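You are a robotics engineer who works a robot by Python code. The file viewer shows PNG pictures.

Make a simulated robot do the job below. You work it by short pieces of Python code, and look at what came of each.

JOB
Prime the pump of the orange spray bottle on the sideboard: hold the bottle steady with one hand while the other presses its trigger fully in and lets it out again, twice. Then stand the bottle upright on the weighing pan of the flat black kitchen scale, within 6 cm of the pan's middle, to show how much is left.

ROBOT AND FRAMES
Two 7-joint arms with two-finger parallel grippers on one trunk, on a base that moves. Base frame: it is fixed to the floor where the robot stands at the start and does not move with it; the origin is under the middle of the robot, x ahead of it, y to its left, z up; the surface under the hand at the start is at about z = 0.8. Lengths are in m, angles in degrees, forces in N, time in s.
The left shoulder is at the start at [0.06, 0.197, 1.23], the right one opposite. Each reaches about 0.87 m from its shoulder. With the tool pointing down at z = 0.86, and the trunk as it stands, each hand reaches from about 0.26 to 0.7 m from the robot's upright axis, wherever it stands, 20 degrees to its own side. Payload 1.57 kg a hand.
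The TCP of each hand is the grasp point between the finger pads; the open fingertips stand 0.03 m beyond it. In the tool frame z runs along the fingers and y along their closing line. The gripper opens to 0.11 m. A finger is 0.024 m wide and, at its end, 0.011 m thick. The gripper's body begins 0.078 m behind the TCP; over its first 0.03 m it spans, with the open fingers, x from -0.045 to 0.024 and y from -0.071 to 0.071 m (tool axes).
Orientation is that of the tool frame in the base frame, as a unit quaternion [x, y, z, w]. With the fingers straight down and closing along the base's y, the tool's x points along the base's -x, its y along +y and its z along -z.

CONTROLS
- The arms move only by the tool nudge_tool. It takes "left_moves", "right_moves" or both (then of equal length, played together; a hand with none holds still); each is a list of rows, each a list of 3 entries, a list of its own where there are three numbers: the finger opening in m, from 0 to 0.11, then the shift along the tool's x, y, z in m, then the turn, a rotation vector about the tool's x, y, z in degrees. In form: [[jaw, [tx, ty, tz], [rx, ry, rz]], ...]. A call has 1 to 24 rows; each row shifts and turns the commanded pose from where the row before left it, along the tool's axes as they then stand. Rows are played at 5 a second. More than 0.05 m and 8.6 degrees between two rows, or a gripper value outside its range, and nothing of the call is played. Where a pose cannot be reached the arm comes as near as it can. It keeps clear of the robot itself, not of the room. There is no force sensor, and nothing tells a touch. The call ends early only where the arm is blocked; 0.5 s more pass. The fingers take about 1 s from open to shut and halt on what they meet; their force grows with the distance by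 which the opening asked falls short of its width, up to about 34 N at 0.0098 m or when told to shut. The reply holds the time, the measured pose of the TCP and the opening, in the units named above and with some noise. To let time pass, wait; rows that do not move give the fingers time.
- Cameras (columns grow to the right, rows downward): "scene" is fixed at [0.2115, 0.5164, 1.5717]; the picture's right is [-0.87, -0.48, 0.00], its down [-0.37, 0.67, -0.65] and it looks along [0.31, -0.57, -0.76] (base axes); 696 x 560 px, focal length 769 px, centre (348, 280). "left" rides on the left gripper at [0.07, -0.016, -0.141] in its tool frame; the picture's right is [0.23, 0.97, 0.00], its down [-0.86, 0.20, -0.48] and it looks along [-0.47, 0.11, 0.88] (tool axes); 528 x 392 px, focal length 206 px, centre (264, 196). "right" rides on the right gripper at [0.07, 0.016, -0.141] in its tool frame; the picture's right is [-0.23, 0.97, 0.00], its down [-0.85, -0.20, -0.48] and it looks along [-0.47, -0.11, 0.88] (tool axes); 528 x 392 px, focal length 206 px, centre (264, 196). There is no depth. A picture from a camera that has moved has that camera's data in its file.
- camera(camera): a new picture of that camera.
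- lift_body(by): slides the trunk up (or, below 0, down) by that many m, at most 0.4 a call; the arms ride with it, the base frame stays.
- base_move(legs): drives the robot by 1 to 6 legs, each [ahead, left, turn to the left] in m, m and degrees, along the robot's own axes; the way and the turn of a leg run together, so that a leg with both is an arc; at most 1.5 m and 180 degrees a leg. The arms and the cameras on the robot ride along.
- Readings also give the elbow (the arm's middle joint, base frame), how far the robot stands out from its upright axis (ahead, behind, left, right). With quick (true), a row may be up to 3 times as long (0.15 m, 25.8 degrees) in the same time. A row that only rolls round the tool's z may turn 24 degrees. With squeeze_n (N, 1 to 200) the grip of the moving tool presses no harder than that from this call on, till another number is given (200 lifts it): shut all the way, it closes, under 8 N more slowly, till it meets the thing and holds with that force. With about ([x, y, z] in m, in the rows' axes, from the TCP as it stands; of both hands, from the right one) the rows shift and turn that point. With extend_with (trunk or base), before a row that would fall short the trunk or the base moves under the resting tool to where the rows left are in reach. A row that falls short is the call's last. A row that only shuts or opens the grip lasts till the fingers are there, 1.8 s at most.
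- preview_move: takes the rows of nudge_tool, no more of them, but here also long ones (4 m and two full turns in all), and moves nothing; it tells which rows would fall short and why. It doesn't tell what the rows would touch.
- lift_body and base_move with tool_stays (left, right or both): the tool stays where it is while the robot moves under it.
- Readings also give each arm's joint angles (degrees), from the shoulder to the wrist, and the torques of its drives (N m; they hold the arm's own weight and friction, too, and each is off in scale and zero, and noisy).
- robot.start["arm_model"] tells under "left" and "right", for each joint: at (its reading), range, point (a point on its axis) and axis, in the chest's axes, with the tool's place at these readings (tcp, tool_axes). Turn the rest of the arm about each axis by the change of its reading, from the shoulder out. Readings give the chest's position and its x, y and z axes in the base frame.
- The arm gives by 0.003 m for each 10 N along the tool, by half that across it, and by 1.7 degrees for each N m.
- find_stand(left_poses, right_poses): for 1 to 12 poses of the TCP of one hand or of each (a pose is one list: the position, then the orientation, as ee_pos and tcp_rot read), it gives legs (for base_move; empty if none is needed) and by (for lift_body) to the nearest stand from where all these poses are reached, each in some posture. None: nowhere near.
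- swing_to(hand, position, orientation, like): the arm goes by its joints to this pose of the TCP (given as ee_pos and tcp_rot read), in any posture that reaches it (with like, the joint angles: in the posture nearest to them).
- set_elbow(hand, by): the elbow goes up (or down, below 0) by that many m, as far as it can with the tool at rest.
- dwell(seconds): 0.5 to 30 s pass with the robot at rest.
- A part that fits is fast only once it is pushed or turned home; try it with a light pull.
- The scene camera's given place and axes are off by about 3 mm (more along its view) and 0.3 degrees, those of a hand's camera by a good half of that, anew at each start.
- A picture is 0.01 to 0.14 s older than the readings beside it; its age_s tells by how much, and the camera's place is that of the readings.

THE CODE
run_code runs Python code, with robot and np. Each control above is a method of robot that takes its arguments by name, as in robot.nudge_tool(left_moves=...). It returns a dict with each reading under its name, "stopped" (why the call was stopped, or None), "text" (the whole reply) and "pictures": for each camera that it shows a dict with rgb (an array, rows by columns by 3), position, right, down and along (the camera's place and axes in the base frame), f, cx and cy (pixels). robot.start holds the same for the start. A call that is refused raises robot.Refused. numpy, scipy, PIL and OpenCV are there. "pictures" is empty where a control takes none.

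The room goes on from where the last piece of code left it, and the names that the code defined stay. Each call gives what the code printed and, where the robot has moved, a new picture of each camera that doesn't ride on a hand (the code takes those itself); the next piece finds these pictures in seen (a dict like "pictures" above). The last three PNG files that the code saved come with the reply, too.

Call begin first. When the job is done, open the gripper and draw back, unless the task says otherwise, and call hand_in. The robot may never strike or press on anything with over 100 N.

Request:
begin()

```text
The code runs in /workdir/runs/start0.
time_s: 0.0
left_ee_pos: [0.503, 0.3425, 1.1407]
left_tcp_rot: [0.0, 1.0, 0.0, 0.0]
left_width: 0.1101
left_joint angles: [19.0, 26.5, 1.1, 90.0, -0.5, 63.4, -17.8]
left_joint torques: [0.66, -13.68, 0.21, -4.61, 0.1, 0.09, 0.39]
left_elbow: [0.2208, 0.2519, 1.4902]
right_ee_pos: [0.5657, -0.0553, 1.1269]
right_tcp_rot: [0.0, 1.0, -0.001, 0.0]
right_width: 0.1098
right_joint angles: [-8.9, 38.6, 11.0, 73.2, -7.4, 68.8, 20.2]
right_joint torques: [-1.41, -15.58, 0.05, -6.95, 0.09, -0.1, 0.03]
right_elbow: [0.2749, -0.1573, 1.4498]
trunk travel left (down, up): [-0.725, 0.265]
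robot x, y, heading: [0.0018, -0.0004, -0.0]
stands out: [0.612, 0.289, 0.414, 0.273]
chest position: [0.0029, 0.0007, 1.2289]
chest axes: [[1.0, 0.0, -0.0026], [0.0, 1.0, -0.001], [0.0026, 0.001, 1.0]]
at 0 s; pictures: scene
```

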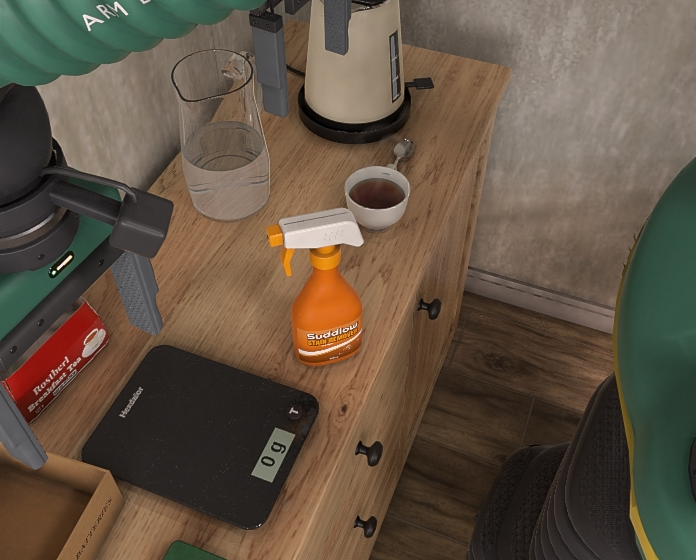

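```python
from PIL import Image
import json
print({k:(v if k not in('pictures','text','arm_model') else '...') for k,v in robot.start.items()})
print(robot.start['arm_model'])
P={}
for c in ['scene','left','right']:
    r=robot.camera(camera=c)
    p=r['pictures'][c]; P[c]=p
    print(c,{k:v for k,v in p.items() if k!='rgb'})
    im=Image.fromarray(p['rgb'])
    im.resize((im.width*2,im.height*2),Image.LANCZOS).save(f'{c}0.png')
print(r['text'])
```

```text
{'stopped': None, 'text': '...', 'time_s': 0.0, 'left_ee_pos': [0.503, 0.3425, 1.1407], 'left_tcp_rot': [0.0, 1.0, 0.0, 0.0], 'left_width': 0.1101, 'left_joint angles': [19.0, 26.5, 1.1, 90.0, -0.5, 63.4, -17.8], 'left_joint torques': [0.66, -13.68, 0.21, -4.61, 0.1, 0.09, 0.39], 'left_elbow': [0.2208, 0.2519, 1.4902], 'right_ee_pos': [0.5657, -0.0553, 1.1269], 'right_tcp_rot': [0.0, 1.0, -0.001, 0.0], 'right_width': 0.1098, 'right_joint angles': [-8.9, 38.6, 11.0, 73.2, -7.4, 68.8, 20.2], 'right_joint torques': [-1.41, -15.58, 0.05, -6.95, 0.09, -0.1, 0.03], 'right_elbow': [0.2749, -0.1573, 1.4498], 'trunk travel left (down, up)': [-0.725, 0.265], 'robot x, y, heading': [0.0018, -0.0004, -0.0], 'stands out': [0.612, 0.289, 0.414, 0.273], 'chest position': [0.0029, 0.0007, 1.2289], 'chest axes': [[1.0, 0.0, -0.0026], [0.0, 1.0, -0.001], [0.0026, 0.001, 1.0]], 'pictures': '...', 'arm_model': '...'}
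{'left': {'at': [18.98, 26.48, 1.08, 89.97, -0.5, 63.44, -17.78], 'range': [[-129.0, 129.0], [-18.0, 155.0], [-147.0, 147.0], [2.0, 147.0], [-164.0, 164.0], [-115.0, 115.0], [-172.0, 172.0]], 'point': [[0.057, 0.1961, -0.0987], [0.0568, 0.196, 0.0013], [0.0958, 0.2094, 0.0848], [0.2173, 0.2505, 0.264], [0.3167, 0.2827, 0.252], [0.4963, 0.3403, 0.1588], [0.4966, 0.3403, 0.0888]], 'axis': [[-0.0026, -0.001, 1.0], [-0.3252, 0.9456, 0.0001], [-0.4193, -0.1441, -0.8963], [-0.3092, 0.951, -0.0083], [-0.8538, -0.2737, 0.4428], [-0.3055, 0.9522, -0.0004], [-0.0047, -0.0011, 1.0]], 'slides': [False, False, False, False, False, False, False], 'tcp': [0.4975, 0.3405, -0.0842], 'tool_axes': [[-1.0, 0.0, -0.0047], [0.0, 1.0, 0.0011], [0.0047, 0.0011, -1.0]]}, 'right': {'at': [-8.86, 38.6, 11.02, 73.21, -7.4, 68.79, 20.18], 'range': [[-129.0, 129.0], [-18.0, 155.0], [-147.0, 147.0], [2.0, 147.0], [-164.0, 164.0], [-115.0, 115.0], [-172.0, 172.0]], 'point': [[0.057, -0.1983, -0.0991], [0.0568, -0.1984, 0.0009], [0.114, -0.1895, 0.0739], [0.2735, -0.1579, 0.2225], [0.3737, -0.1259, 0.22], [0.5581, -0.0582, 0.1447], [0.5584, -0.0581, 0.0747]], 'axis': [[0.0026, 0.001, -1.0], [-0.154, 0.9881, 0.0006], [0.6144, 0.0953, 0.7832], [-0.299, 0.9468, 0.1194], [0.8765, 0.3219, -0.3579], [-0.3451, 0.9386, -0.0009], [0.0043, 0.0006, -1.0]], 'slides': [False, False, False, False, False, False, False], 'tcp': [0.5591, -0.058, -0.0983], 'tool_axes': [[-1.0, -0.0001, -0.0043], [-0.0001, 1.0, 0.0006], [0.0043, 0.0006, -1.0]]}}
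scene {'position': array([0.2115, 0.5164, 1.5717]), 'right': array([-0.8748, -0.4844,  0.    ]), 'down': array([-0.3691,  0.6666, -0.6476]), 'along': array([ 0.3137, -0.5666, -0.7619]), 'f': 769.3, 'cx': 348.0, 'cy': 280.0, 'age_s': 0.058}
left {'position': array([0.4329, 0.3285, 1.2815]), 'right': array([-0.2279,  0.9736, -0.0015]), 'down': array([0.8556, 0.201 , 0.477 ]), 'along': array([ 0.4648,  0.1075, -0.8788]), 'f': 205.5, 'cx': 264.0, 'cy': 196.0, 'age_s': 0.029}
right {'position': array([ 0.4957, -0.0406,  1.2684]), 'right': array([ 0.2275,  0.9738, -0.0027]), 'down': array([ 0.8549, -0.1984,  0.4794]), 'along': array([ 0.4663, -0.1114, -0.8776]), 'f': 205.5, 'cx': 264.0, 'cy': 196.0, 'age_s': 0.031}
taken
at 0 s; pictures: scene0.png, left0.png, right0.png
```

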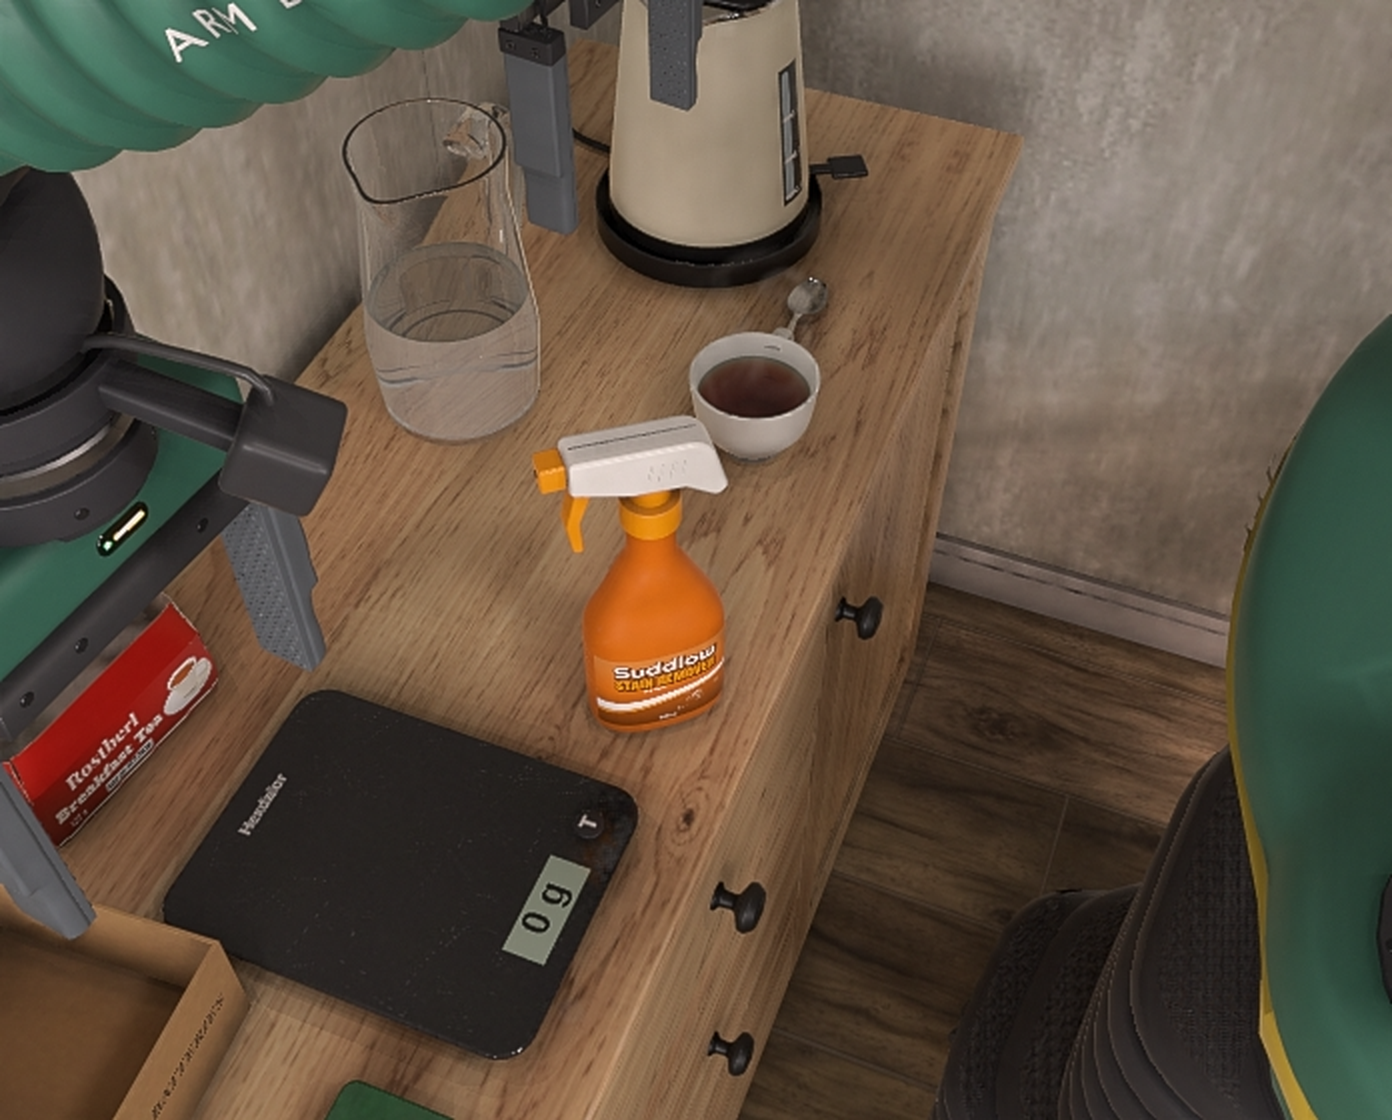

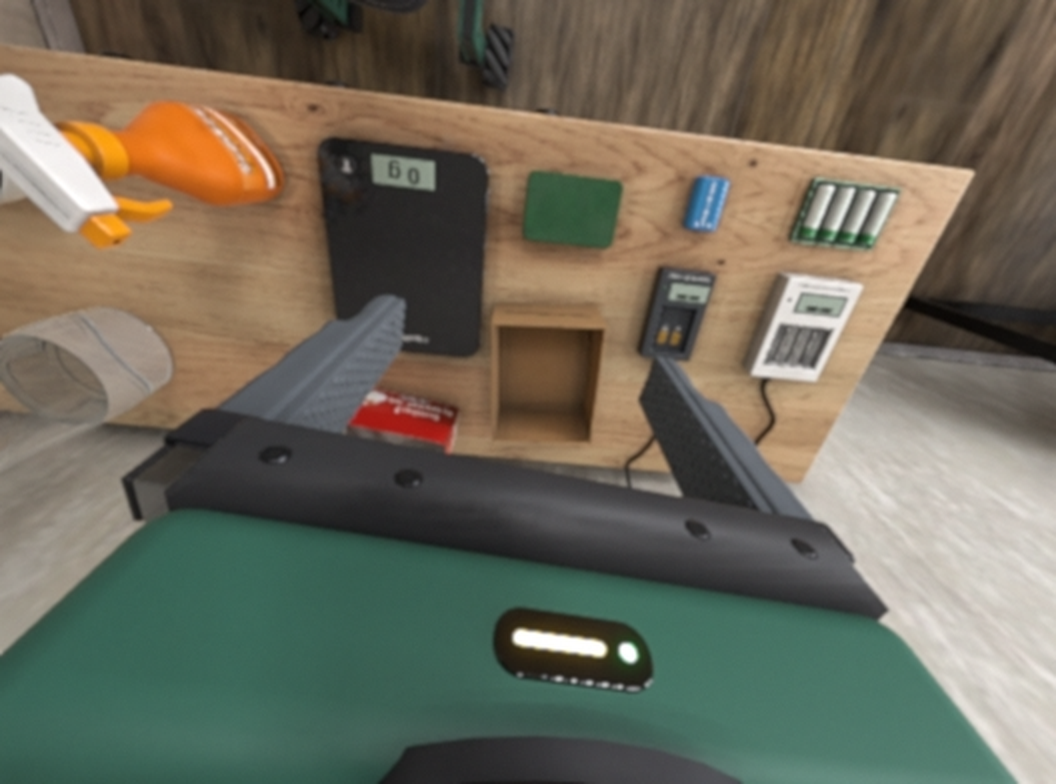

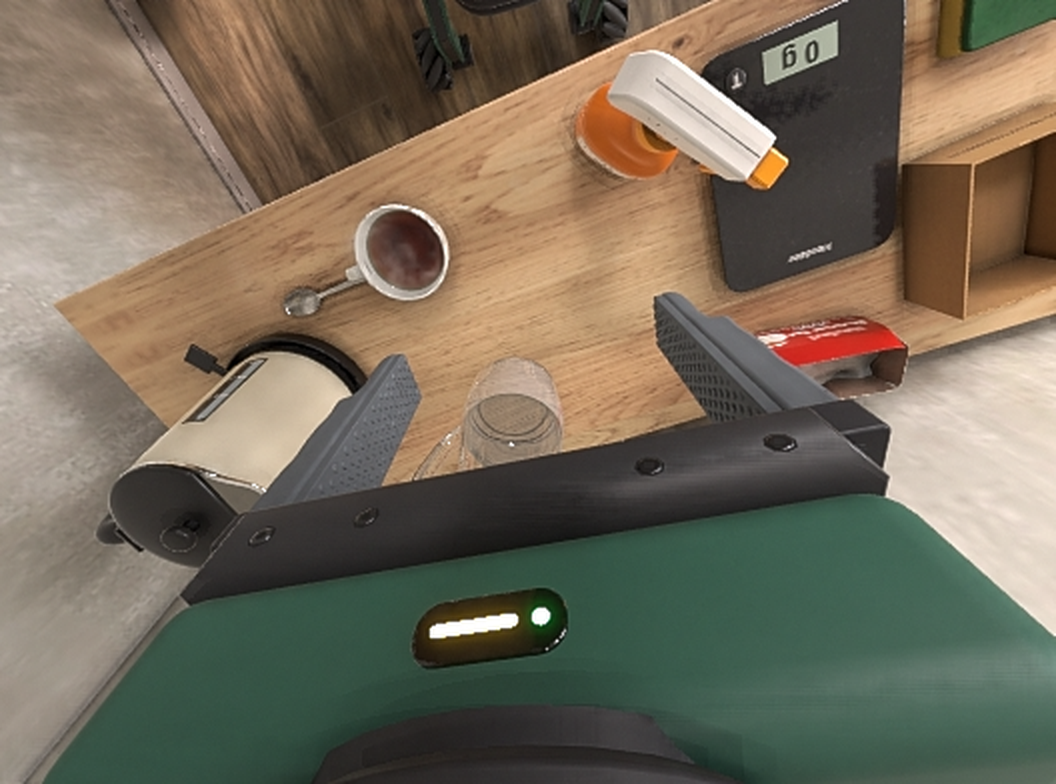

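```python
from scipy.spatial.transform import Rotation as Rot
import cv2
def ray(p,u,v):
    d=p['along']+p['right']*(u-p['cx'])/p['f']+p['down']*(v-p['cy'])/p['f']
    return np.array(p['position']),d/np.linalg.norm(d)
def onz(p,u,v,z):
    o,d=ray(p,u,v); return o+d*(z-o[2])/d[2]
def proj(p,X):
    d=np.array(X)-p['position']; z=d@p['along']
    return np.array([p['cx']+p['f']*(d@p['right'])/z,p['cy']+p['f']*(d@p['down'])/z])
def tri(*obs):
    A=np.zeros((3,3));b=np.zeros(3)
    for p,u,v in obs:
        o,d=ray(p,u,v);M=np.eye(3)-np.outer(d,d);A+=M;b+=M@o
    X=np.linalg.solve(A,b)
    return X,[np.round(proj(p,X)-[u,v],1) for p,u,v in obs]
def crop(p,box,s,name,grid=10):
    from PIL import ImageDraw
    x0,y0,x1,y1=box
    im=Image.fromarray(p['rgb']).crop(box).resize(((x1-x0)*s,(y1-y0)*s),Image.BICUBIC)
    d=ImageDraw.Draw(im)
    for x in range((x0//grid+1)*grid,x1,grid):
        d.line([((x-x0+.5)*s,0),((x-x0+.5)*s,8)],fill=(0,255,255)); d.text(((x-x0)*s-6,10),str(x),fill=(0,255,255))
    for y in range((y0//grid+1)*grid,y1,grid):
        d.line([(0,(y-y0+.5)*s),(8,(y-y0+.5)*s)],fill=(0,255,255)); d.text((10,(y-y0)*s-3),str(y),fill=(0,255,255))
    for x in range((x0//grid+1)*grid,x1,grid):
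        for y in range((y0//grid+1)*grid,y1,grid):
            cx,cy=(x-x0+.5)*s,(y-y0+.5)*s
            d.ellipse([cx-1,cy-1,cx+1,cy+1],fill=(0,255,255))
    im.save(name); return im
crop(P['scene'],(250,195,390,375),6,'a.png')
crop(P['left'],(0,20,160,140),7,'b.png')
crop(P['right'],(270,10,410,110),8,'c.png')
```

```text
at 0 s; pictures: a.png, b.png, c.png
```

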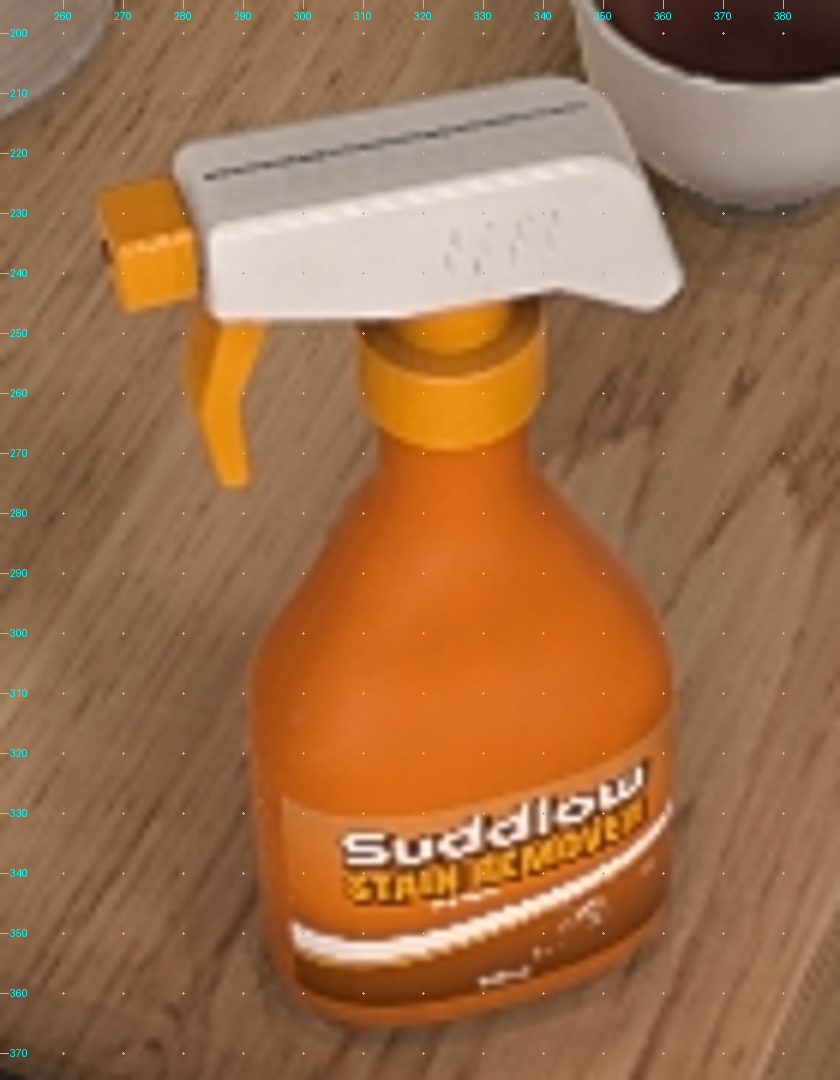

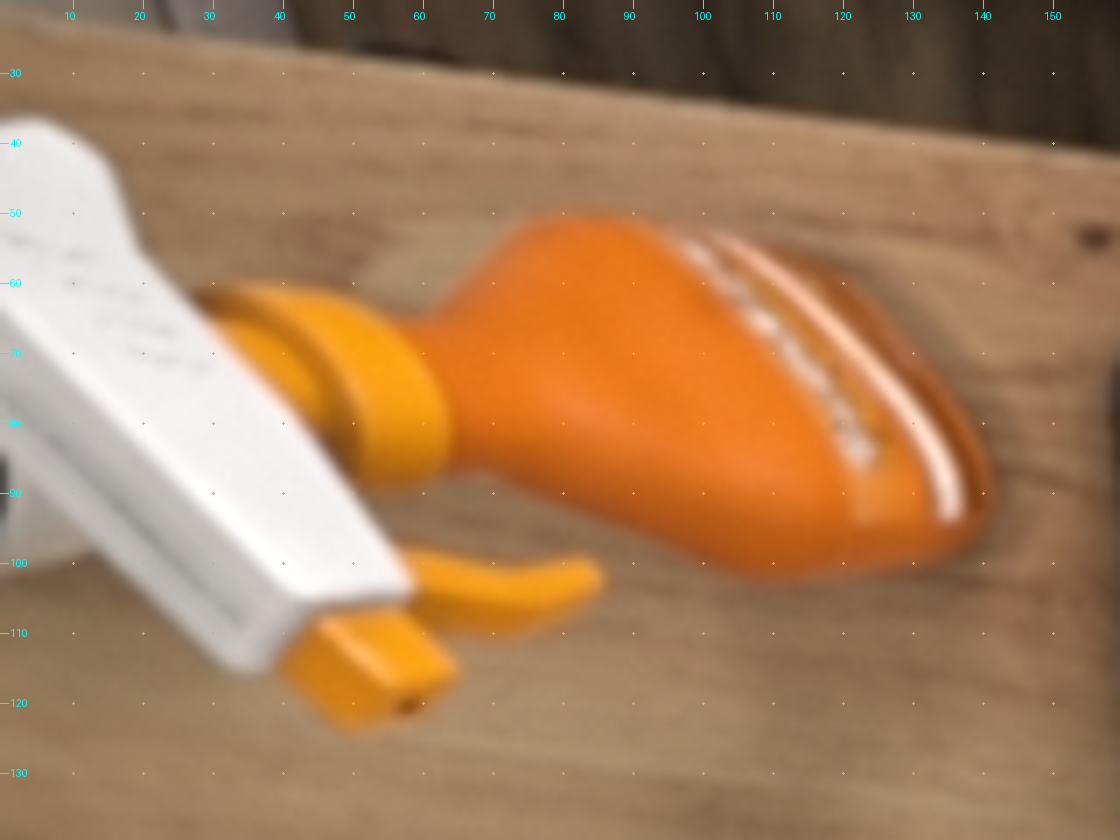

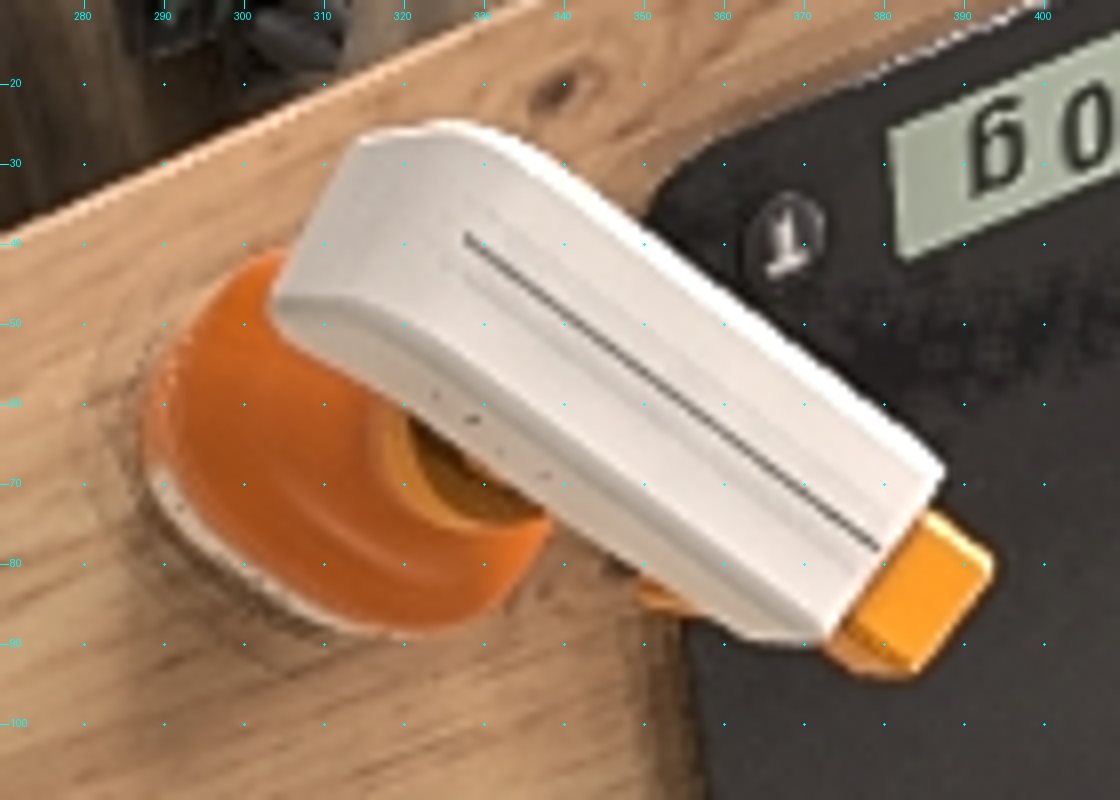

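```python
S,L,R=P['scene'],P['left'],P['right']
np.set_printoptions(precision=4,suppress=True,linewidth=150)
def T(n,*o):
    X,e=tri(*o); print(n,X,e); return X
sf=T('seam front',(S,283.5,224),(R,379.3,78.2),(L,34,109))
sr=T('seam rear',(S,347,211.7),(R,327.7,39))
nz=T('nozzle hole',(S,267,236),(L,57.7,120.3))
tt=T('trig tip',(S,288.5,275),(L,84.5,101))
T('T button',(S,294.5,412),(R,367.7,39),(L,173,82))
T('knot',(S,344,410),(R,339,21),(L,156.5,53.5))
T('lcd corner',(S,276,427.5),(R,382.5,42))
T('Hexdalor',(S,131,402),(R,405,126))
T('nozzle corner top left-front',(S,269,235.5),(R,393.5,80),(L,53,116))
d=sf-sr; print(np.degrees(np.arctan2(d[1],d[0])),np.linalg.norm(d))
```

```text
seam front [0.5205 0.0768 1.0265] [array([6.6, 1.4]), array([2.3, 2.7]), array([1.2, 2.9])]
seam rear [0.4772 0.0287 1.0244] [array([4.8, 0.2]), array([2.7, 4.7])]
nozzle hole [0.5159 0.1218 1.0529] [array([0.1, 1.5]), array([-1.7,  0.5])]
trig tip [0.5024 0.1121 0.9973] [array([0., 0.]), array([-0.1,  0. ])]
T button [0.4728 0.1535 0.8201] [array([6.3, 0.7]), array([1.6, 1.7]), array([0.3, 1.9])]
knot [0.4327 0.1128 0.7983] [array([5.7, 0.2]), array([1.5, 1.2]), array([0.4, 2.2])]
lcd corner [0.4839 0.1798 0.8169] [array([4. , 0.6]), array([1.1, 2.4])]
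Hexdalor [0.6444 0.2326 0.8162] [array([4.2, 1.8]), array([1. , 2.2])]
nozzle corner top left-front [0.5259 0.0933 1.0226] [array([7.7, 1.3]), array([2.5, 2.6]), array([1.9, 3.7])]
47.98501570660033 0.06475316840544237
at 0 s; pictures: none, as the robot has not moved
```

```python
from scipy.optimize import least_squares
AM=robot.start['arm_model']
def fk(hand,q,chest):
    m=AM[hand]; Rm=np.eye(3); t=np.zeros(3); pts=[]
    for i in range(7):
        p=np.array(m['point'][i]); a=np.array(m['axis'][i]); a=a/np.linalg.norm(a)
        pts.append(Rm@p+t)
        Ri=Rot.from_rotvec(a*np.radians(q[i]-m['at'][i])).as_matrix()
        t=Rm@(p-Ri@p)+t; Rm=Rm@Ri
    tcp=Rm@np.array(m['tcp'])+t
    Rt=Rm@np.array(m['tool_axes']).T
    c,A=chest
    return c+A@tcp, A@Rt, np.array([c+A@p for p in pts])
def chest_of(r): return np.array(r['chest position']),np.array(r['chest axes']).T
st=robot.start
for h in ['left','right']:
    print(fk(h,st[h+'_joint angles'],chest_of(st)))
def toolR(head,tilt,roll=0):
    # z along heading, tilted down; x up
    h=np.radians(head);t=np.radians(tilt)
    z=np.array([np.cos(h)*np.cos(t),np.sin(h)*np.cos(t),-np.sin(t)])
    x=np.array([np.cos(h)*np.sin(t),np.sin(h)*np.sin(t),np.cos(t)])
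    y=np.cross(z,x)
    return np.column_stack([x,y,z])@Rot.from_euler('z',roll,degrees=True).as_matrix()
def ik(hand,pos,Rm,chest,q0):
    rg=np.array(AM[hand]['range'],float)
    def f(q):
        p,Rr,_=fk(hand,q,chest)
        return np.r_[(p-pos)*100,Rot.from_matrix(Rr@Rm.T).as_rotvec()*20,(q-q0)*1e-4]
    s=least_squares(f,np.clip(q0,rg[:,0]+3.1,rg[:,1]-3.1),bounds=(rg[:,0]+3,rg[:,1]-3))
    return s.x,np.linalg.norm(s.fun[:6])
def iks(hand,pos,Rm,chest,n=25):
    rg=np.array(AM[hand]['range'],float); out=[]
    rs=np.random.RandomState(0)
    for i in range(n):
        q,e=ik(hand,pos,Rm,chest,rg[:,0]+rs.rand(7)*(rg[:,1]-rg[:,0]))
        if e<0.05:
            mar=np.min(np.minimum(q-rg[:,0],rg[:,1]-q)); out.append((mar,q,fk(hand,q,chest)[2][3]))
    out.sort(key=lambda a:-a[0]); return out
ch=chest_of(st)
for hand,pos,Rm in [('right',[0.485,0.05,0.88],toolR(48,15)),('right',[0.485,0.05,0.88],toolR(48,15,180)),('left',[0.495,0.06,0.975],toolR(-42,0)),('left',[0.495,0.06,0.975],toolR(-42,0,180))]:
    print(hand,pos)
    for m,q,e in iks(hand,np.array(pos),Rm,ch)[:8]: print('  ',round(m),np.round(q),np.round(e,2))
```

```text
(array([0.5001, 0.3411, 1.1428]), array([[-1.    ,  0.0003,  0.002 ],
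       [ 0.0003,  1.    , -0.0001],
       [-0.002 , -0.0001, -1.    ]]), array([[0.0596, 0.1967, 1.1299],
       [0.0597, 0.1967, 1.2299],
       [0.0989, 0.2102, 1.3132],
       [0.221 , 0.2515, 1.492 ],
       [0.3203, 0.2837, 1.4796],
       [0.4996, 0.3412, 1.3858],
       [0.4997, 0.3411, 1.3158]]))
(array([ 0.5617, -0.0572,  1.1292]), array([[-1.    , -0.0002,  0.0017],
       [-0.0002,  1.    , -0.0006],
       [-0.0017, -0.0006, -1.    ]]), array([[ 0.0596, -0.1977,  1.1299],
       [ 0.0597, -0.1977,  1.2299],
       [ 0.1171, -0.1887,  1.3027],
       [ 0.277 , -0.1568,  1.4508],
       [ 0.3771, -0.1248,  1.4481],
       [ 0.5613, -0.0571,  1.3722],
       [ 0.5614, -0.0571,  1.3022]]))
right [0.485, 0.05, 0.88]
   34 [ 41. 104.  44. 113. 128.  42. -57.] [ 0.3  -0.37  1.13]
   34 [ 32.  97.  38. 113. 129.  51. -47.] [ 0.33 -0.34  1.17]
   33 [ 51. 115.  50. 113. 131.  31. -73.] [ 0.25 -0.39  1.08]
   32 [ 59. 123.  53. 113. -41. -23.  90.] [ 0.21 -0.4   1.04]
   29 [ 56. 120.  52. 113. 135.  26. -82.] [ 0.23 -0.4   1.06]
   28 [ 10.  84.  21. 113. 136.  70. -27.] [ 0.37 -0.24  1.23]
   27 [  8.  83.  20. 113. 137.  71. -26.] [ 0.37 -0.23  1.23]
   22 [ 13.  85.  23. 113. -45. -68. 150.] [ 0.37 -0.25  1.22]
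right [0.485, 0.05, 0.88]
   34 [ -7.  80.   7. 113. -36. -81. -14.] [ 0.37 -0.16  1.25]
   34 [ -6.  80.   8. 113. -37. -80. -15.] [ 0.37 -0.16  1.25]
   34 [ -5.  80.   8. 113. -37. -80. -15.] [ 0.37 -0.16  1.25]
   34 [ -1.  81.  12. 113. -39. -78. -18.] [ 0.37 -0.18  1.25]
   34 [ 16.  87.  26. 113. -47. -65. -32.] [ 0.36 -0.27  1.22]
   34 [ 19.  88.  28. 113. -48. -62. -35.] [ 0.36 -0.29  1.21]
   34 [ 22.  90.  31. 113. -49. -60. -38.] [ 0.35 -0.3   1.2 ]
   34 [ 41. 104.  44. 113. -52. -41. -57.] [ 0.3  -0.37  1.13]
left [0.495, 0.06, 0.975]
   25 [ 25.  76.  15. 122. 120.  85. -23.] [0.34 0.32 1.27]
   25 [ 30.  78.  19. 122. 118.  81. -25.] [0.34 0.34 1.26]
   25 [ 43.  84.  29. 122. 111.  68. -32.] [0.3  0.4  1.23]
   25 [ 79. 115.  51. 122.  96.  22. -47.] [0.14 0.46 1.08]
   25 [ 76. 112.  50. 122.  97.  26. -46.] [0.15 0.46 1.09]
   25 [ 66. 101.  44. 122. 101.  41. -41.] [0.21 0.46 1.15]
   25 [ 61.  97.  42. 122. 103.  46. -40.] [0.23 0.45 1.17]
   24 [ 94. 131.  54. 122.  84.   2. -46.] [0.07 0.42 1.01]
left [0.495, 0.06, 0.975]
   25 [ 69. 104.  46. 122. -80. -36. -43.] [0.19 0.46 1.13]
   25 [ 29.  78.  19. 122. -62. -82. -25.] [0.34 0.34 1.26]
   25 [ 55.  92.  38. 122. -74. -54. -37.] [0.26 0.44 1.19]
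   25 [ 29.  78.  19. 122. -62. -82. -25.] [0.34 0.34 1.26]
   25 [ 39.  82.  26. 122. -67. -72. -30.] [0.31 0.38 1.24]
   25 [ 89. 127.  54. 122.  90.   8. 130.] [0.09 0.43 1.03]
   25 [ 60.  96.  41. 122. 104.  48. 141.] [0.23 0.45 1.17]
   22 [  95.  133.   54.  122.  -28.    0. -116.] [0.07 0.41 1.  ]
at 0 s; pictures: none, as the robot has not moved
```

```python
print('jug top',tri((S,212,75),(R,257,215))); print('kettle base',onz(S,355,125,0.81)); print('cup',tri((S,378,187),(R,201,126)))
print('edge',onz(S,510,67,0.8),onz(S,345,500,0.8),onz(S,180,160,0.8), onz(L,487,86,0.8),onz(L,400,242,0.8))
def path(hand,q0,q1,ch):
    for s in np.linspace(0,1,9):
        q=np.array(q0)*(1-s)+np.array(q1)*s
        p,Rm,pts=fk(hand,q,ch)
        print('  ',np.round(p,2),'z',np.round(Rm[:,2],2),'cam',np.round(p+Rm@[0.07,0,-0.141],2),'wr',np.round(pts[5],2),'el',np.round(pts[3],2))
tR=np.array([0.42,-0.10,1.12]); tL=np.array([0.42,0.22,1.10])
qR,e=ik('right',tR,toolR(48,30),ch,np.array([20,80,38,113,129,51,-47.]));print(qR,e)
path('right',st['right_joint angles'],qR,ch)
qL,e=ik('left',tL,toolR(-42,25),ch,np.array([55,90,38,122,105,55,-37.]));print(qL,e)
path('left',st['left_joint angles'],qL,ch)
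```

```text
jug top (array([ 0.6886, -0.0808,  1.0297]), [array([26.6, 14.5]), array([10.7, 20.5])])
kettle base [ 0.67   -0.3344  0.81  ]
cup (array([ 0.5399, -0.169 ,  0.871 ]), [array([ 3.5, -0.3]), array([2. , 1.9])])
edge [ 0.5184 -0.6137  0.8   ] [0.3839 0.2116 0.8   ] [ 0.8681 -0.1431  0.8   ] [0.3309 0.7764 0.8   ] [0.7478 0.8248 0.8   ]
[-44.1738  31.4656 -65.9747 144.     103.3804  80.3844  32.8315] 2.0764153073640426
   [ 0.56 -0.06  1.13] z [ 0. -0. -1.] cam [ 0.49 -0.06  1.27] wr [ 0.56 -0.06  1.37] el [ 0.28 -0.16  1.45]
   [ 0.5  -0.06  1.09] z [-0.2   0.07 -0.98] cam [ 0.46 -0.05  1.25] wr [ 0.55 -0.07  1.33] el [ 0.27 -0.15  1.45]
   [ 0.45 -0.05  1.07] z [-0.33  0.19 -0.92] cam [ 0.44 -0.06  1.23] wr [ 0.53 -0.1   1.3 ] el [ 0.27 -0.14  1.46]
   [ 0.41 -0.05  1.07] z [-0.39  0.34 -0.85] cam [ 0.42 -0.06  1.22] wr [ 0.51 -0.13  1.27] el [ 0.26 -0.13  1.46]
   [ 0.39 -0.04  1.07] z [-0.36  0.51 -0.78] cam [ 0.41 -0.07  1.22] wr [ 0.48 -0.16  1.26] el [ 0.25 -0.12  1.47]
   [ 0.39 -0.04  1.07] z [-0.23  0.65 -0.72] cam [ 0.4  -0.08  1.22] wr [ 0.44 -0.2   1.25] el [ 0.24 -0.11  1.47]
   [ 0.4  -0.05  1.09] z [-0.02  0.75 -0.66] cam [ 0.4  -0.11  1.23] wr [ 0.4  -0.23  1.25] el [ 0.23 -0.11  1.48]
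   [ 0.41 -0.07  1.1 ] z [ 0.24  0.77 -0.6 ] cam [ 0.4  -0.14  1.24] wr [ 0.36 -0.25  1.25] el [ 0.22 -0.1   1.48]
   [ 0.43 -0.1   1.12] z [ 0.51  0.68 -0.52] cam [ 0.38 -0.17  1.25] wr [ 0.31 -0.27  1.25] el [ 0.21 -0.1   1.49]
[ 71.0994  28.3954  31.7838 143.4657  86.611   50.2478  13.6231] 5.230905945903313e-06
   [0.5  0.34 1.14] z [ 0. -0. -1.] cam [0.43 0.34 1.28] wr [0.5  0.34 1.39] el [0.22 0.25 1.49]
   [0.48 0.31 1.11] z [-0.   -0.21 -0.98] cam [0.41 0.33 1.25] wr [0.48 0.36 1.35] el [0.22 0.27 1.49]
   [0.46 0.28 1.1 ] z [ 0.03 -0.4  -0.92] cam [0.39 0.31 1.24] wr [0.45 0.38 1.32] el [0.21 0.28 1.49]
   [0.44 0.25 1.09] z [ 0.1  -0.56 -0.83] cam [0.38 0.29 1.23] wr [0.42 0.39 1.29] el [0.2  0.3  1.49]
   [0.44 0.23 1.09] z [ 0.2  -0.66 -0.72] cam [0.37 0.28 1.22] wr [0.39 0.39 1.27] el [0.19 0.31 1.49]
   [0.43 0.22 1.09] z [ 0.32 -0.72 -0.62] cam [0.36 0.27 1.22] wr [0.36 0.39 1.24] el [0.18 0.33 1.49]
   [0.43 0.21 1.1 ] z [ 0.45 -0.72 -0.53] cam [0.36 0.27 1.23] wr [0.32 0.39 1.23] el [0.16 0.34 1.49]
   [0.43 0.22 1.1 ] z [ 0.57 -0.68 -0.46] cam [0.35 0.28 1.23] wr [0.29 0.38 1.21] el [0.15 0.35 1.49]
   [0.42 0.22 1.1 ] z [ 0.67 -0.61 -0.42] cam [0.35 0.29 1.22] wr [0.26 0.37 1.2 ] el [0.13 0.36 1.49]
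at 0 s; pictures: none, as the robot has not moved
```

```python
r=robot.lift_body(by=0.2); print(r['text'])
ch=chest_of(r)
tR=np.array([0.42,-0.07,1.17]); tL=np.array([0.43,0.19,1.2])
qR,e=ik('right',tR,toolR(48,20),ch,np.array([32,97,38,113,129,51,-47.]));print(qR,e)
path('right',r['right_joint angles'],qR,ch)
qL,e=ik('left',tL,toolR(-42,10),ch,np.array([66,101,44,122,101,41,-41.]));print(qL,e)
path('left',r['left_joint angles'],qL,ch)
P1={c:robot.camera(camera=c)['pictures'][c] for c in ['left','right']}
for c in P1:
    im=Image.fromarray(P1[c]['rgb']); im.resize((im.width*2,im.height*2),Image.LANCZOS).save(f'{c}1.png')
```

```text
time_s: 3.0
left_ee_pos: [0.5034, 0.3434, 1.34]
left_tcp_rot: [0.0, 1.0, -0.001, -0.001]
left_width: 0.1101
left_joint angles: [19.1, 26.4, 1.2, 90.0, -0.5, 63.5, -17.7]
left_joint torques: [1.2, -13.94, 0.75, -4.68, 0.06, 0.2, 0.36]
left_elbow: [0.221, 0.2498, 1.6925]
right_ee_pos: [0.5644, -0.0558, 1.3268]
right_tcp_rot: [0.0, 1.0, -0.001, -0.001]
right_width: 0.1098
right_joint angles: [-9.0, 38.6, 10.8, 73.1, -7.3, 69.0, 20.1]
right_joint torques: [-1.85, -16.02, 0.2, -6.95, 0.06, -0.05, 0.04]
right_elbow: [0.2777, -0.1564, 1.6519]
trunk travel left (down, up): [-0.925, 0.065]
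robot x, y, heading: [0.0017, -0.0004, -0.0]
stands out: [0.613, 0.289, 0.414, 0.273]
chest position: [0.0045, 0.0026, 1.4287]
chest axes: [[1.0, 0.0, -0.0029], [0.0, 1.0, -0.001], [0.0029, 0.001, 1.0]]
[ 53.5261  71.3975  32.6752 140.8307 120.757   47.4072 -41.2944] 1.5378059875427121e-06
   [ 0.56 -0.06  1.33] z [-0. -0. -1.] cam [ 0.49 -0.06  1.47] wr [ 0.56 -0.06  1.57] el [ 0.28 -0.15  1.65]
   [ 0.51 -0.04  1.27] z [-0.22  0.25 -0.94] cam [ 0.47 -0.08  1.42] wr [ 0.57 -0.11  1.5 ] el [ 0.3  -0.18  1.63]
   [ 0.47 -0.03  1.23] z [-0.31  0.52 -0.79] cam [ 0.45 -0.09  1.37] wr [ 0.55 -0.16  1.42] el [ 0.31 -0.21  1.62]
   [ 0.45 -0.01  1.22] z [-0.27  0.76 -0.6 ] cam [ 0.43 -0.11  1.34] wr [ 0.52 -0.2   1.36] el [ 0.32 -0.25  1.6 ]
   [ 0.44 -0.01  1.22] z [-0.11  0.91 -0.41] cam [ 0.41 -0.12  1.32] wr [ 0.47 -0.23  1.32] el [ 0.32 -0.29  1.58]
   [ 0.45 -0.01  1.21] z [ 0.12  0.95 -0.28] cam [ 0.4  -0.13  1.31] wr [ 0.42 -0.25  1.28] el [ 0.31 -0.32  1.56]
   [ 0.45 -0.03  1.2 ] z [ 0.35  0.91 -0.22] cam [ 0.38 -0.14  1.3 ] wr [ 0.37 -0.25  1.26] el [ 0.3  -0.36  1.54]
   [ 0.44 -0.05  1.19] z [ 0.53  0.81 -0.25] cam [ 0.37 -0.14  1.29] wr [ 0.31 -0.25  1.25] el [ 0.28 -0.4   1.52]
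   [ 0.42 -0.07  1.17] z [ 0.63  0.7  -0.34] cam [ 0.35 -0.15  1.28] wr [ 0.27 -0.24  1.25] el [ 0.26 -0.43  1.5 ]
[ 80.291   73.565   35.1302 134.0473  85.3256  42.3008 -17.4866] 2.7867410274068416e-06
   [0.5  0.34 1.34] z [ 0. -0. -1.] cam [0.43 0.34 1.48] wr [0.5  0.34 1.59] el [0.22 0.25 1.69]
   [0.47 0.32 1.28] z [-0.05 -0.24 -0.97] cam [0.41 0.34 1.42] wr [0.49 0.38 1.51] el [0.24 0.28 1.67]
   [0.45 0.29 1.23] z [-0.04 -0.47 -0.88] cam [0.39 0.33 1.37] wr [0.46 0.4  1.44] el [0.25 0.32 1.65]
   [0.43 0.26 1.2 ] z [ 0.03 -0.65 -0.76] cam [0.37 0.32 1.33] wr [0.43 0.42 1.38] el [0.25 0.35 1.63]
   [0.42 0.23 1.18] z [ 0.15 -0.77 -0.61] cam [0.36 0.3  1.31] wr [0.39 0.42 1.33] el [0.24 0.39 1.6 ]
   [0.42 0.21 1.18] z [ 0.31 -0.83 -0.47] cam [0.35 0.29 1.29] wr [0.35 0.41 1.29] el [0.22 0.42 1.58]
   [0.42 0.2  1.18] z [ 0.47 -0.81 -0.35] cam [0.34 0.28 1.29] wr [0.31 0.4  1.26] el [0.2  0.45 1.55]
   [0.43 0.19 1.19] z [ 0.61 -0.75 -0.25] cam [0.34 0.27 1.29] wr [0.28 0.37 1.25] el [0.17 0.48 1.52]
   [0.43 0.19 1.2 ] z [ 0.73 -0.66 -0.17] cam [0.34 0.27 1.29] wr [0.25 0.35 1.24] el [0.13 0.5  1.49]
at 3 s; pictures: scene, left1.png, right1.png
```

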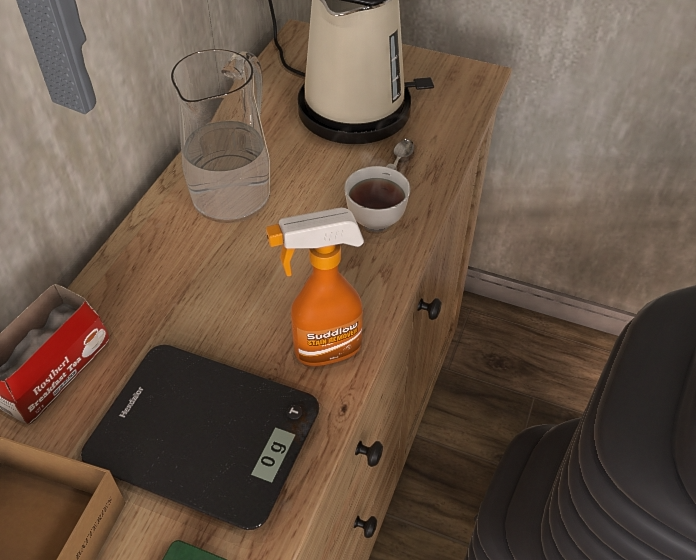

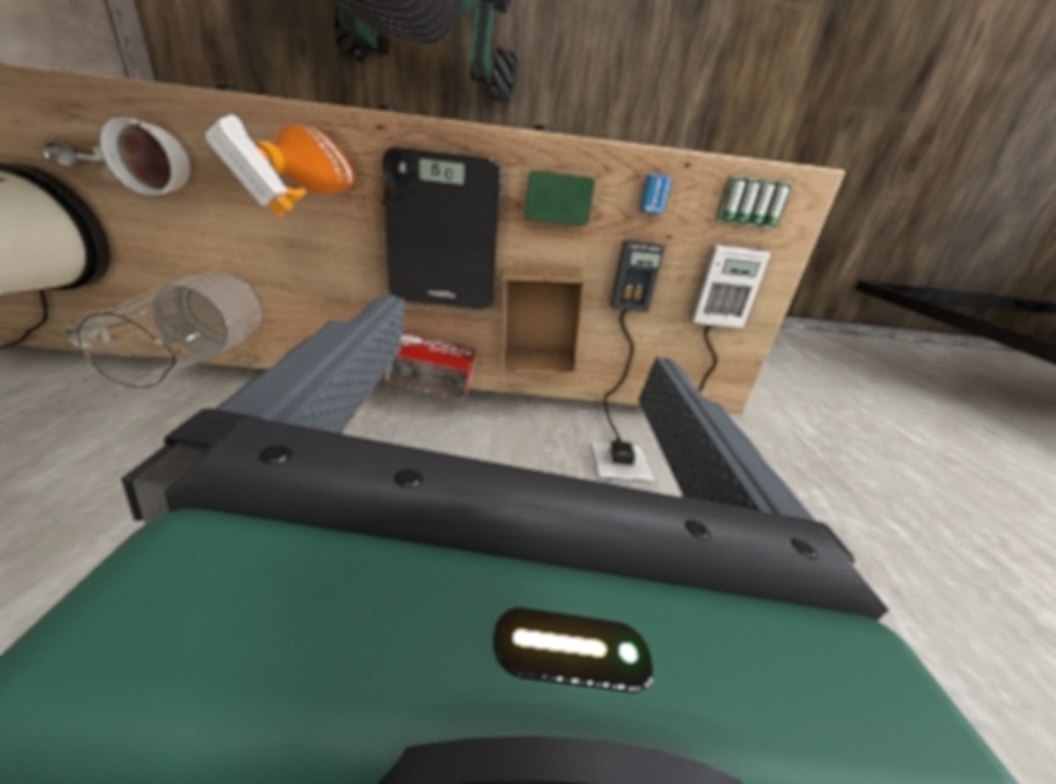

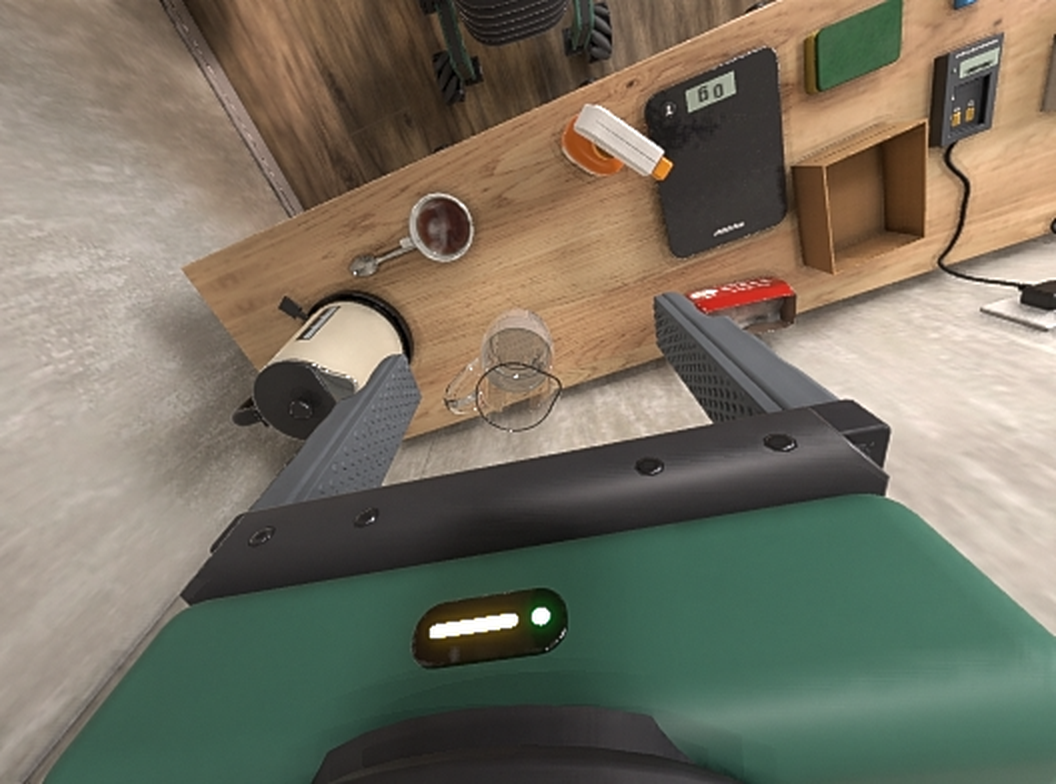

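```python
def quat(Rm): return Rot.from_matrix(Rm).as_quat().tolist()
def show(r,hands=('left','right')):
    print('t',r['time_s'],'stopped',r['stopped'])
    for h in hands:
        Rm=Rot.from_quat(r[h+'_tcp_rot']).as_matrix(); z=Rm[:,2]
        print(h,r[h+'_ee_pos'],'head %.1f tilt %.1f yz %.1f'%(np.degrees(np.arctan2(z[1],z[0])),-np.degrees(np.arcsin(z[2])),np.degrees(np.arcsin(Rm[2,1]))),'w',r[h+'_width'],'q',r[h+'_joint angles'],'el',r[h+'_elbow'],'tq',r[h+'_joint torques'])
def snap(c,name=None,s=2):
    p=robot.camera(camera=c)['pictures'][c]
    if name:
        im=Image.fromarray(p['rgb']); im.resize((im.width*s,im.height*s),Image.LANCZOS).save(name)
    return p
tR=np.array([0.42,-0.07,1.15])
qR,e=ik('right',tR,toolR(48,20),ch,np.array([32,80,28,130,125,55,-40.]));print(qR,e)
r=robot.swing_to(hand='right',position=tR.tolist(),orientation=quat(toolR(48,20)),like=qR.tolist())
show(r); print(r['text'][:300])
R2=snap('right','r.png')
```

```text
[ 43.047   70.3847  23.836  138.1029 119.293   57.0398 -35.8381] 6.741912745036775e-07
t 6.6 stopped None
left [0.5037, 0.3426, 1.3406] head 180.0 tilt 89.9 yz 0.0 w 0.1101 q [19.1, 26.5, 1.2, 89.8, -0.5, 63.7, -17.8] el [0.2188, 0.253, 1.6913] tq [1.07, -13.71, 0.75, -4.65, 0.22, 0.1, 0.34]
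right [0.4197, -0.0704, 1.15] head 48.0 tilt 20.2 yz 0.0 w 0.1098 q [42.0, 69.5, 23.4, 138.8, 120.0, 58.0, -35.6] el [0.2927, -0.3908, 1.5043] tq [-1.3, -11.05, 3.35, 1.26, -0.46, 1.01, 0.0]
time_s: 6.6
left_ee_pos: [0.5037, 0.3426, 1.3406]
left_tcp_rot: [0.0, 1.0, 0.0, -0.001]
left_width: 0.1101
left_joint angles: [19.1, 26.5, 1.2, 89.8, -0.5, 63.7, -17.8]
left_joint torques: [1.07, -13.71, 0.75, -4.65, 0.22, 0.1, 0.34]
left_elbow: [0.2188, 0.253, 1.6913]
right_ee_pos: [0.4197, -0.0704
at 7 s; pictures: scene, r.png
```

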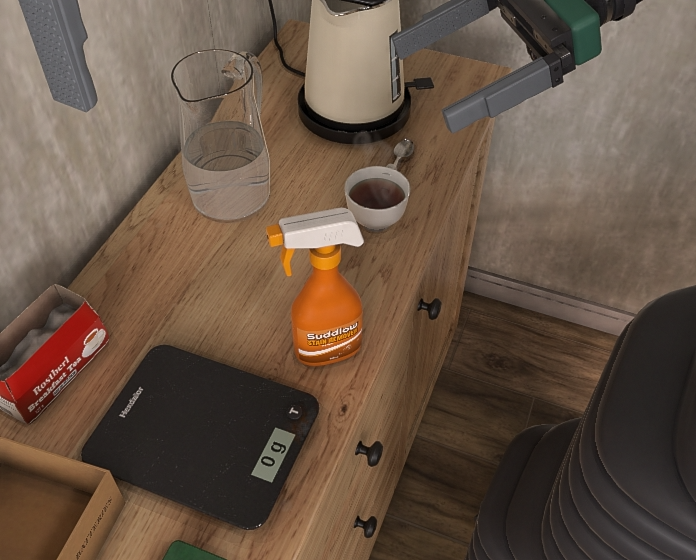

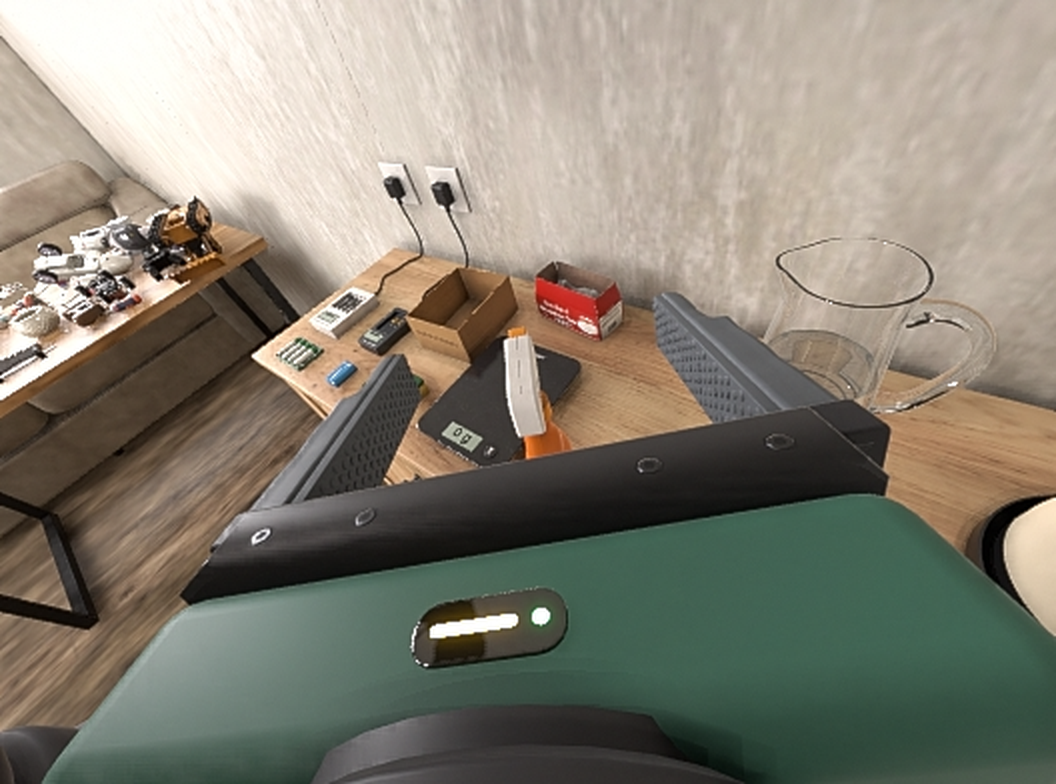

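```python
ch=chest_of(r)
tL=np.array([0.46,0.22,1.17])
qL,e=ik('left',tL,toolR(-50,12),ch,np.array([35,72,15,125,110,75,-25.]));print(qL,e)
path('left',r['left_joint angles'],qL,ch)
r=robot.swing_to(hand='left',position=tL.tolist(),orientation=quat(toolR(-50,12)),like=qL.tolist())
show(r)
L2=snap('left','l.png')
```

```text
[ 40.5218  64.6123   0.6335 117.0072  90.1009  77.4507  -1.5833] 1.8566997900160693e-06
   [0.5  0.34 1.34] z [ 0. -0. -1.] cam [0.43 0.34 1.48] wr [0.5  0.34 1.59] el [0.22 0.25 1.69]
   [0.47 0.31 1.3 ] z [-0.09 -0.23 -0.97] cam [0.42 0.33 1.44] wr [0.5  0.36 1.53] el [0.24 0.27 1.68]
   [0.45 0.27 1.26] z [-0.12 -0.44 -0.89] cam [0.41 0.31 1.41] wr [0.48 0.38 1.48] el [0.25 0.28 1.66]
   [0.44 0.24 1.24] z [-0.1  -0.63 -0.77] cam [0.4  0.3  1.38] wr [0.47 0.4  1.42] el [0.26 0.3  1.64]
   [0.44 0.22 1.22] z [-0.02 -0.78 -0.62] cam [0.39 0.29 1.35] wr [0.44 0.41 1.38] el [0.27 0.32 1.62]
   [0.44 0.2  1.21] z [ 0.11 -0.87 -0.48] cam [0.39 0.29 1.33] wr [0.41 0.41 1.33] el [0.28 0.33 1.6 ]
   [0.45 0.2  1.2 ] z [ 0.27 -0.9  -0.35] cam [0.39 0.29 1.31] wr [0.38 0.41 1.29] el [0.28 0.35 1.58]
   [0.45 0.2  1.19] z [ 0.45 -0.85 -0.26] cam [0.39 0.3  1.29] wr [0.34 0.41 1.25] el [0.29 0.37 1.55]
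   [0.46 0.22 1.17] z [ 0.63 -0.75 -0.21] cam [0.38 0.31 1.27] wr [0.31 0.4  1.22] el [0.28 0.39 1.53]
t 9.6 stopped None
left [0.4608, 0.2189, 1.1704] head -50.0 tilt 12.1 yz -0.1 w 0.1101 q [40.0, 64.4, 0.2, 117.8, 90.6, 77.9, -2.4] el [0.2851, 0.3878, 1.5301] tq [1.45, -13.88, 1.78, 0.94, 0.21, 1.38, 0.32]
right [0.4197, -0.0699, 1.15] head 48.2 tilt 20.2 yz -0.1 w 0.1098 q [41.9, 70.0, 23.2, 138.4, 119.9, 58.0, -35.7] el [0.2944, -0.3919, 1.506] tq [-1.4, -10.92, 2.64, 1.33, -0.62, 0.93, 0.04]
at 10 s; pictures: scene, l.png
```

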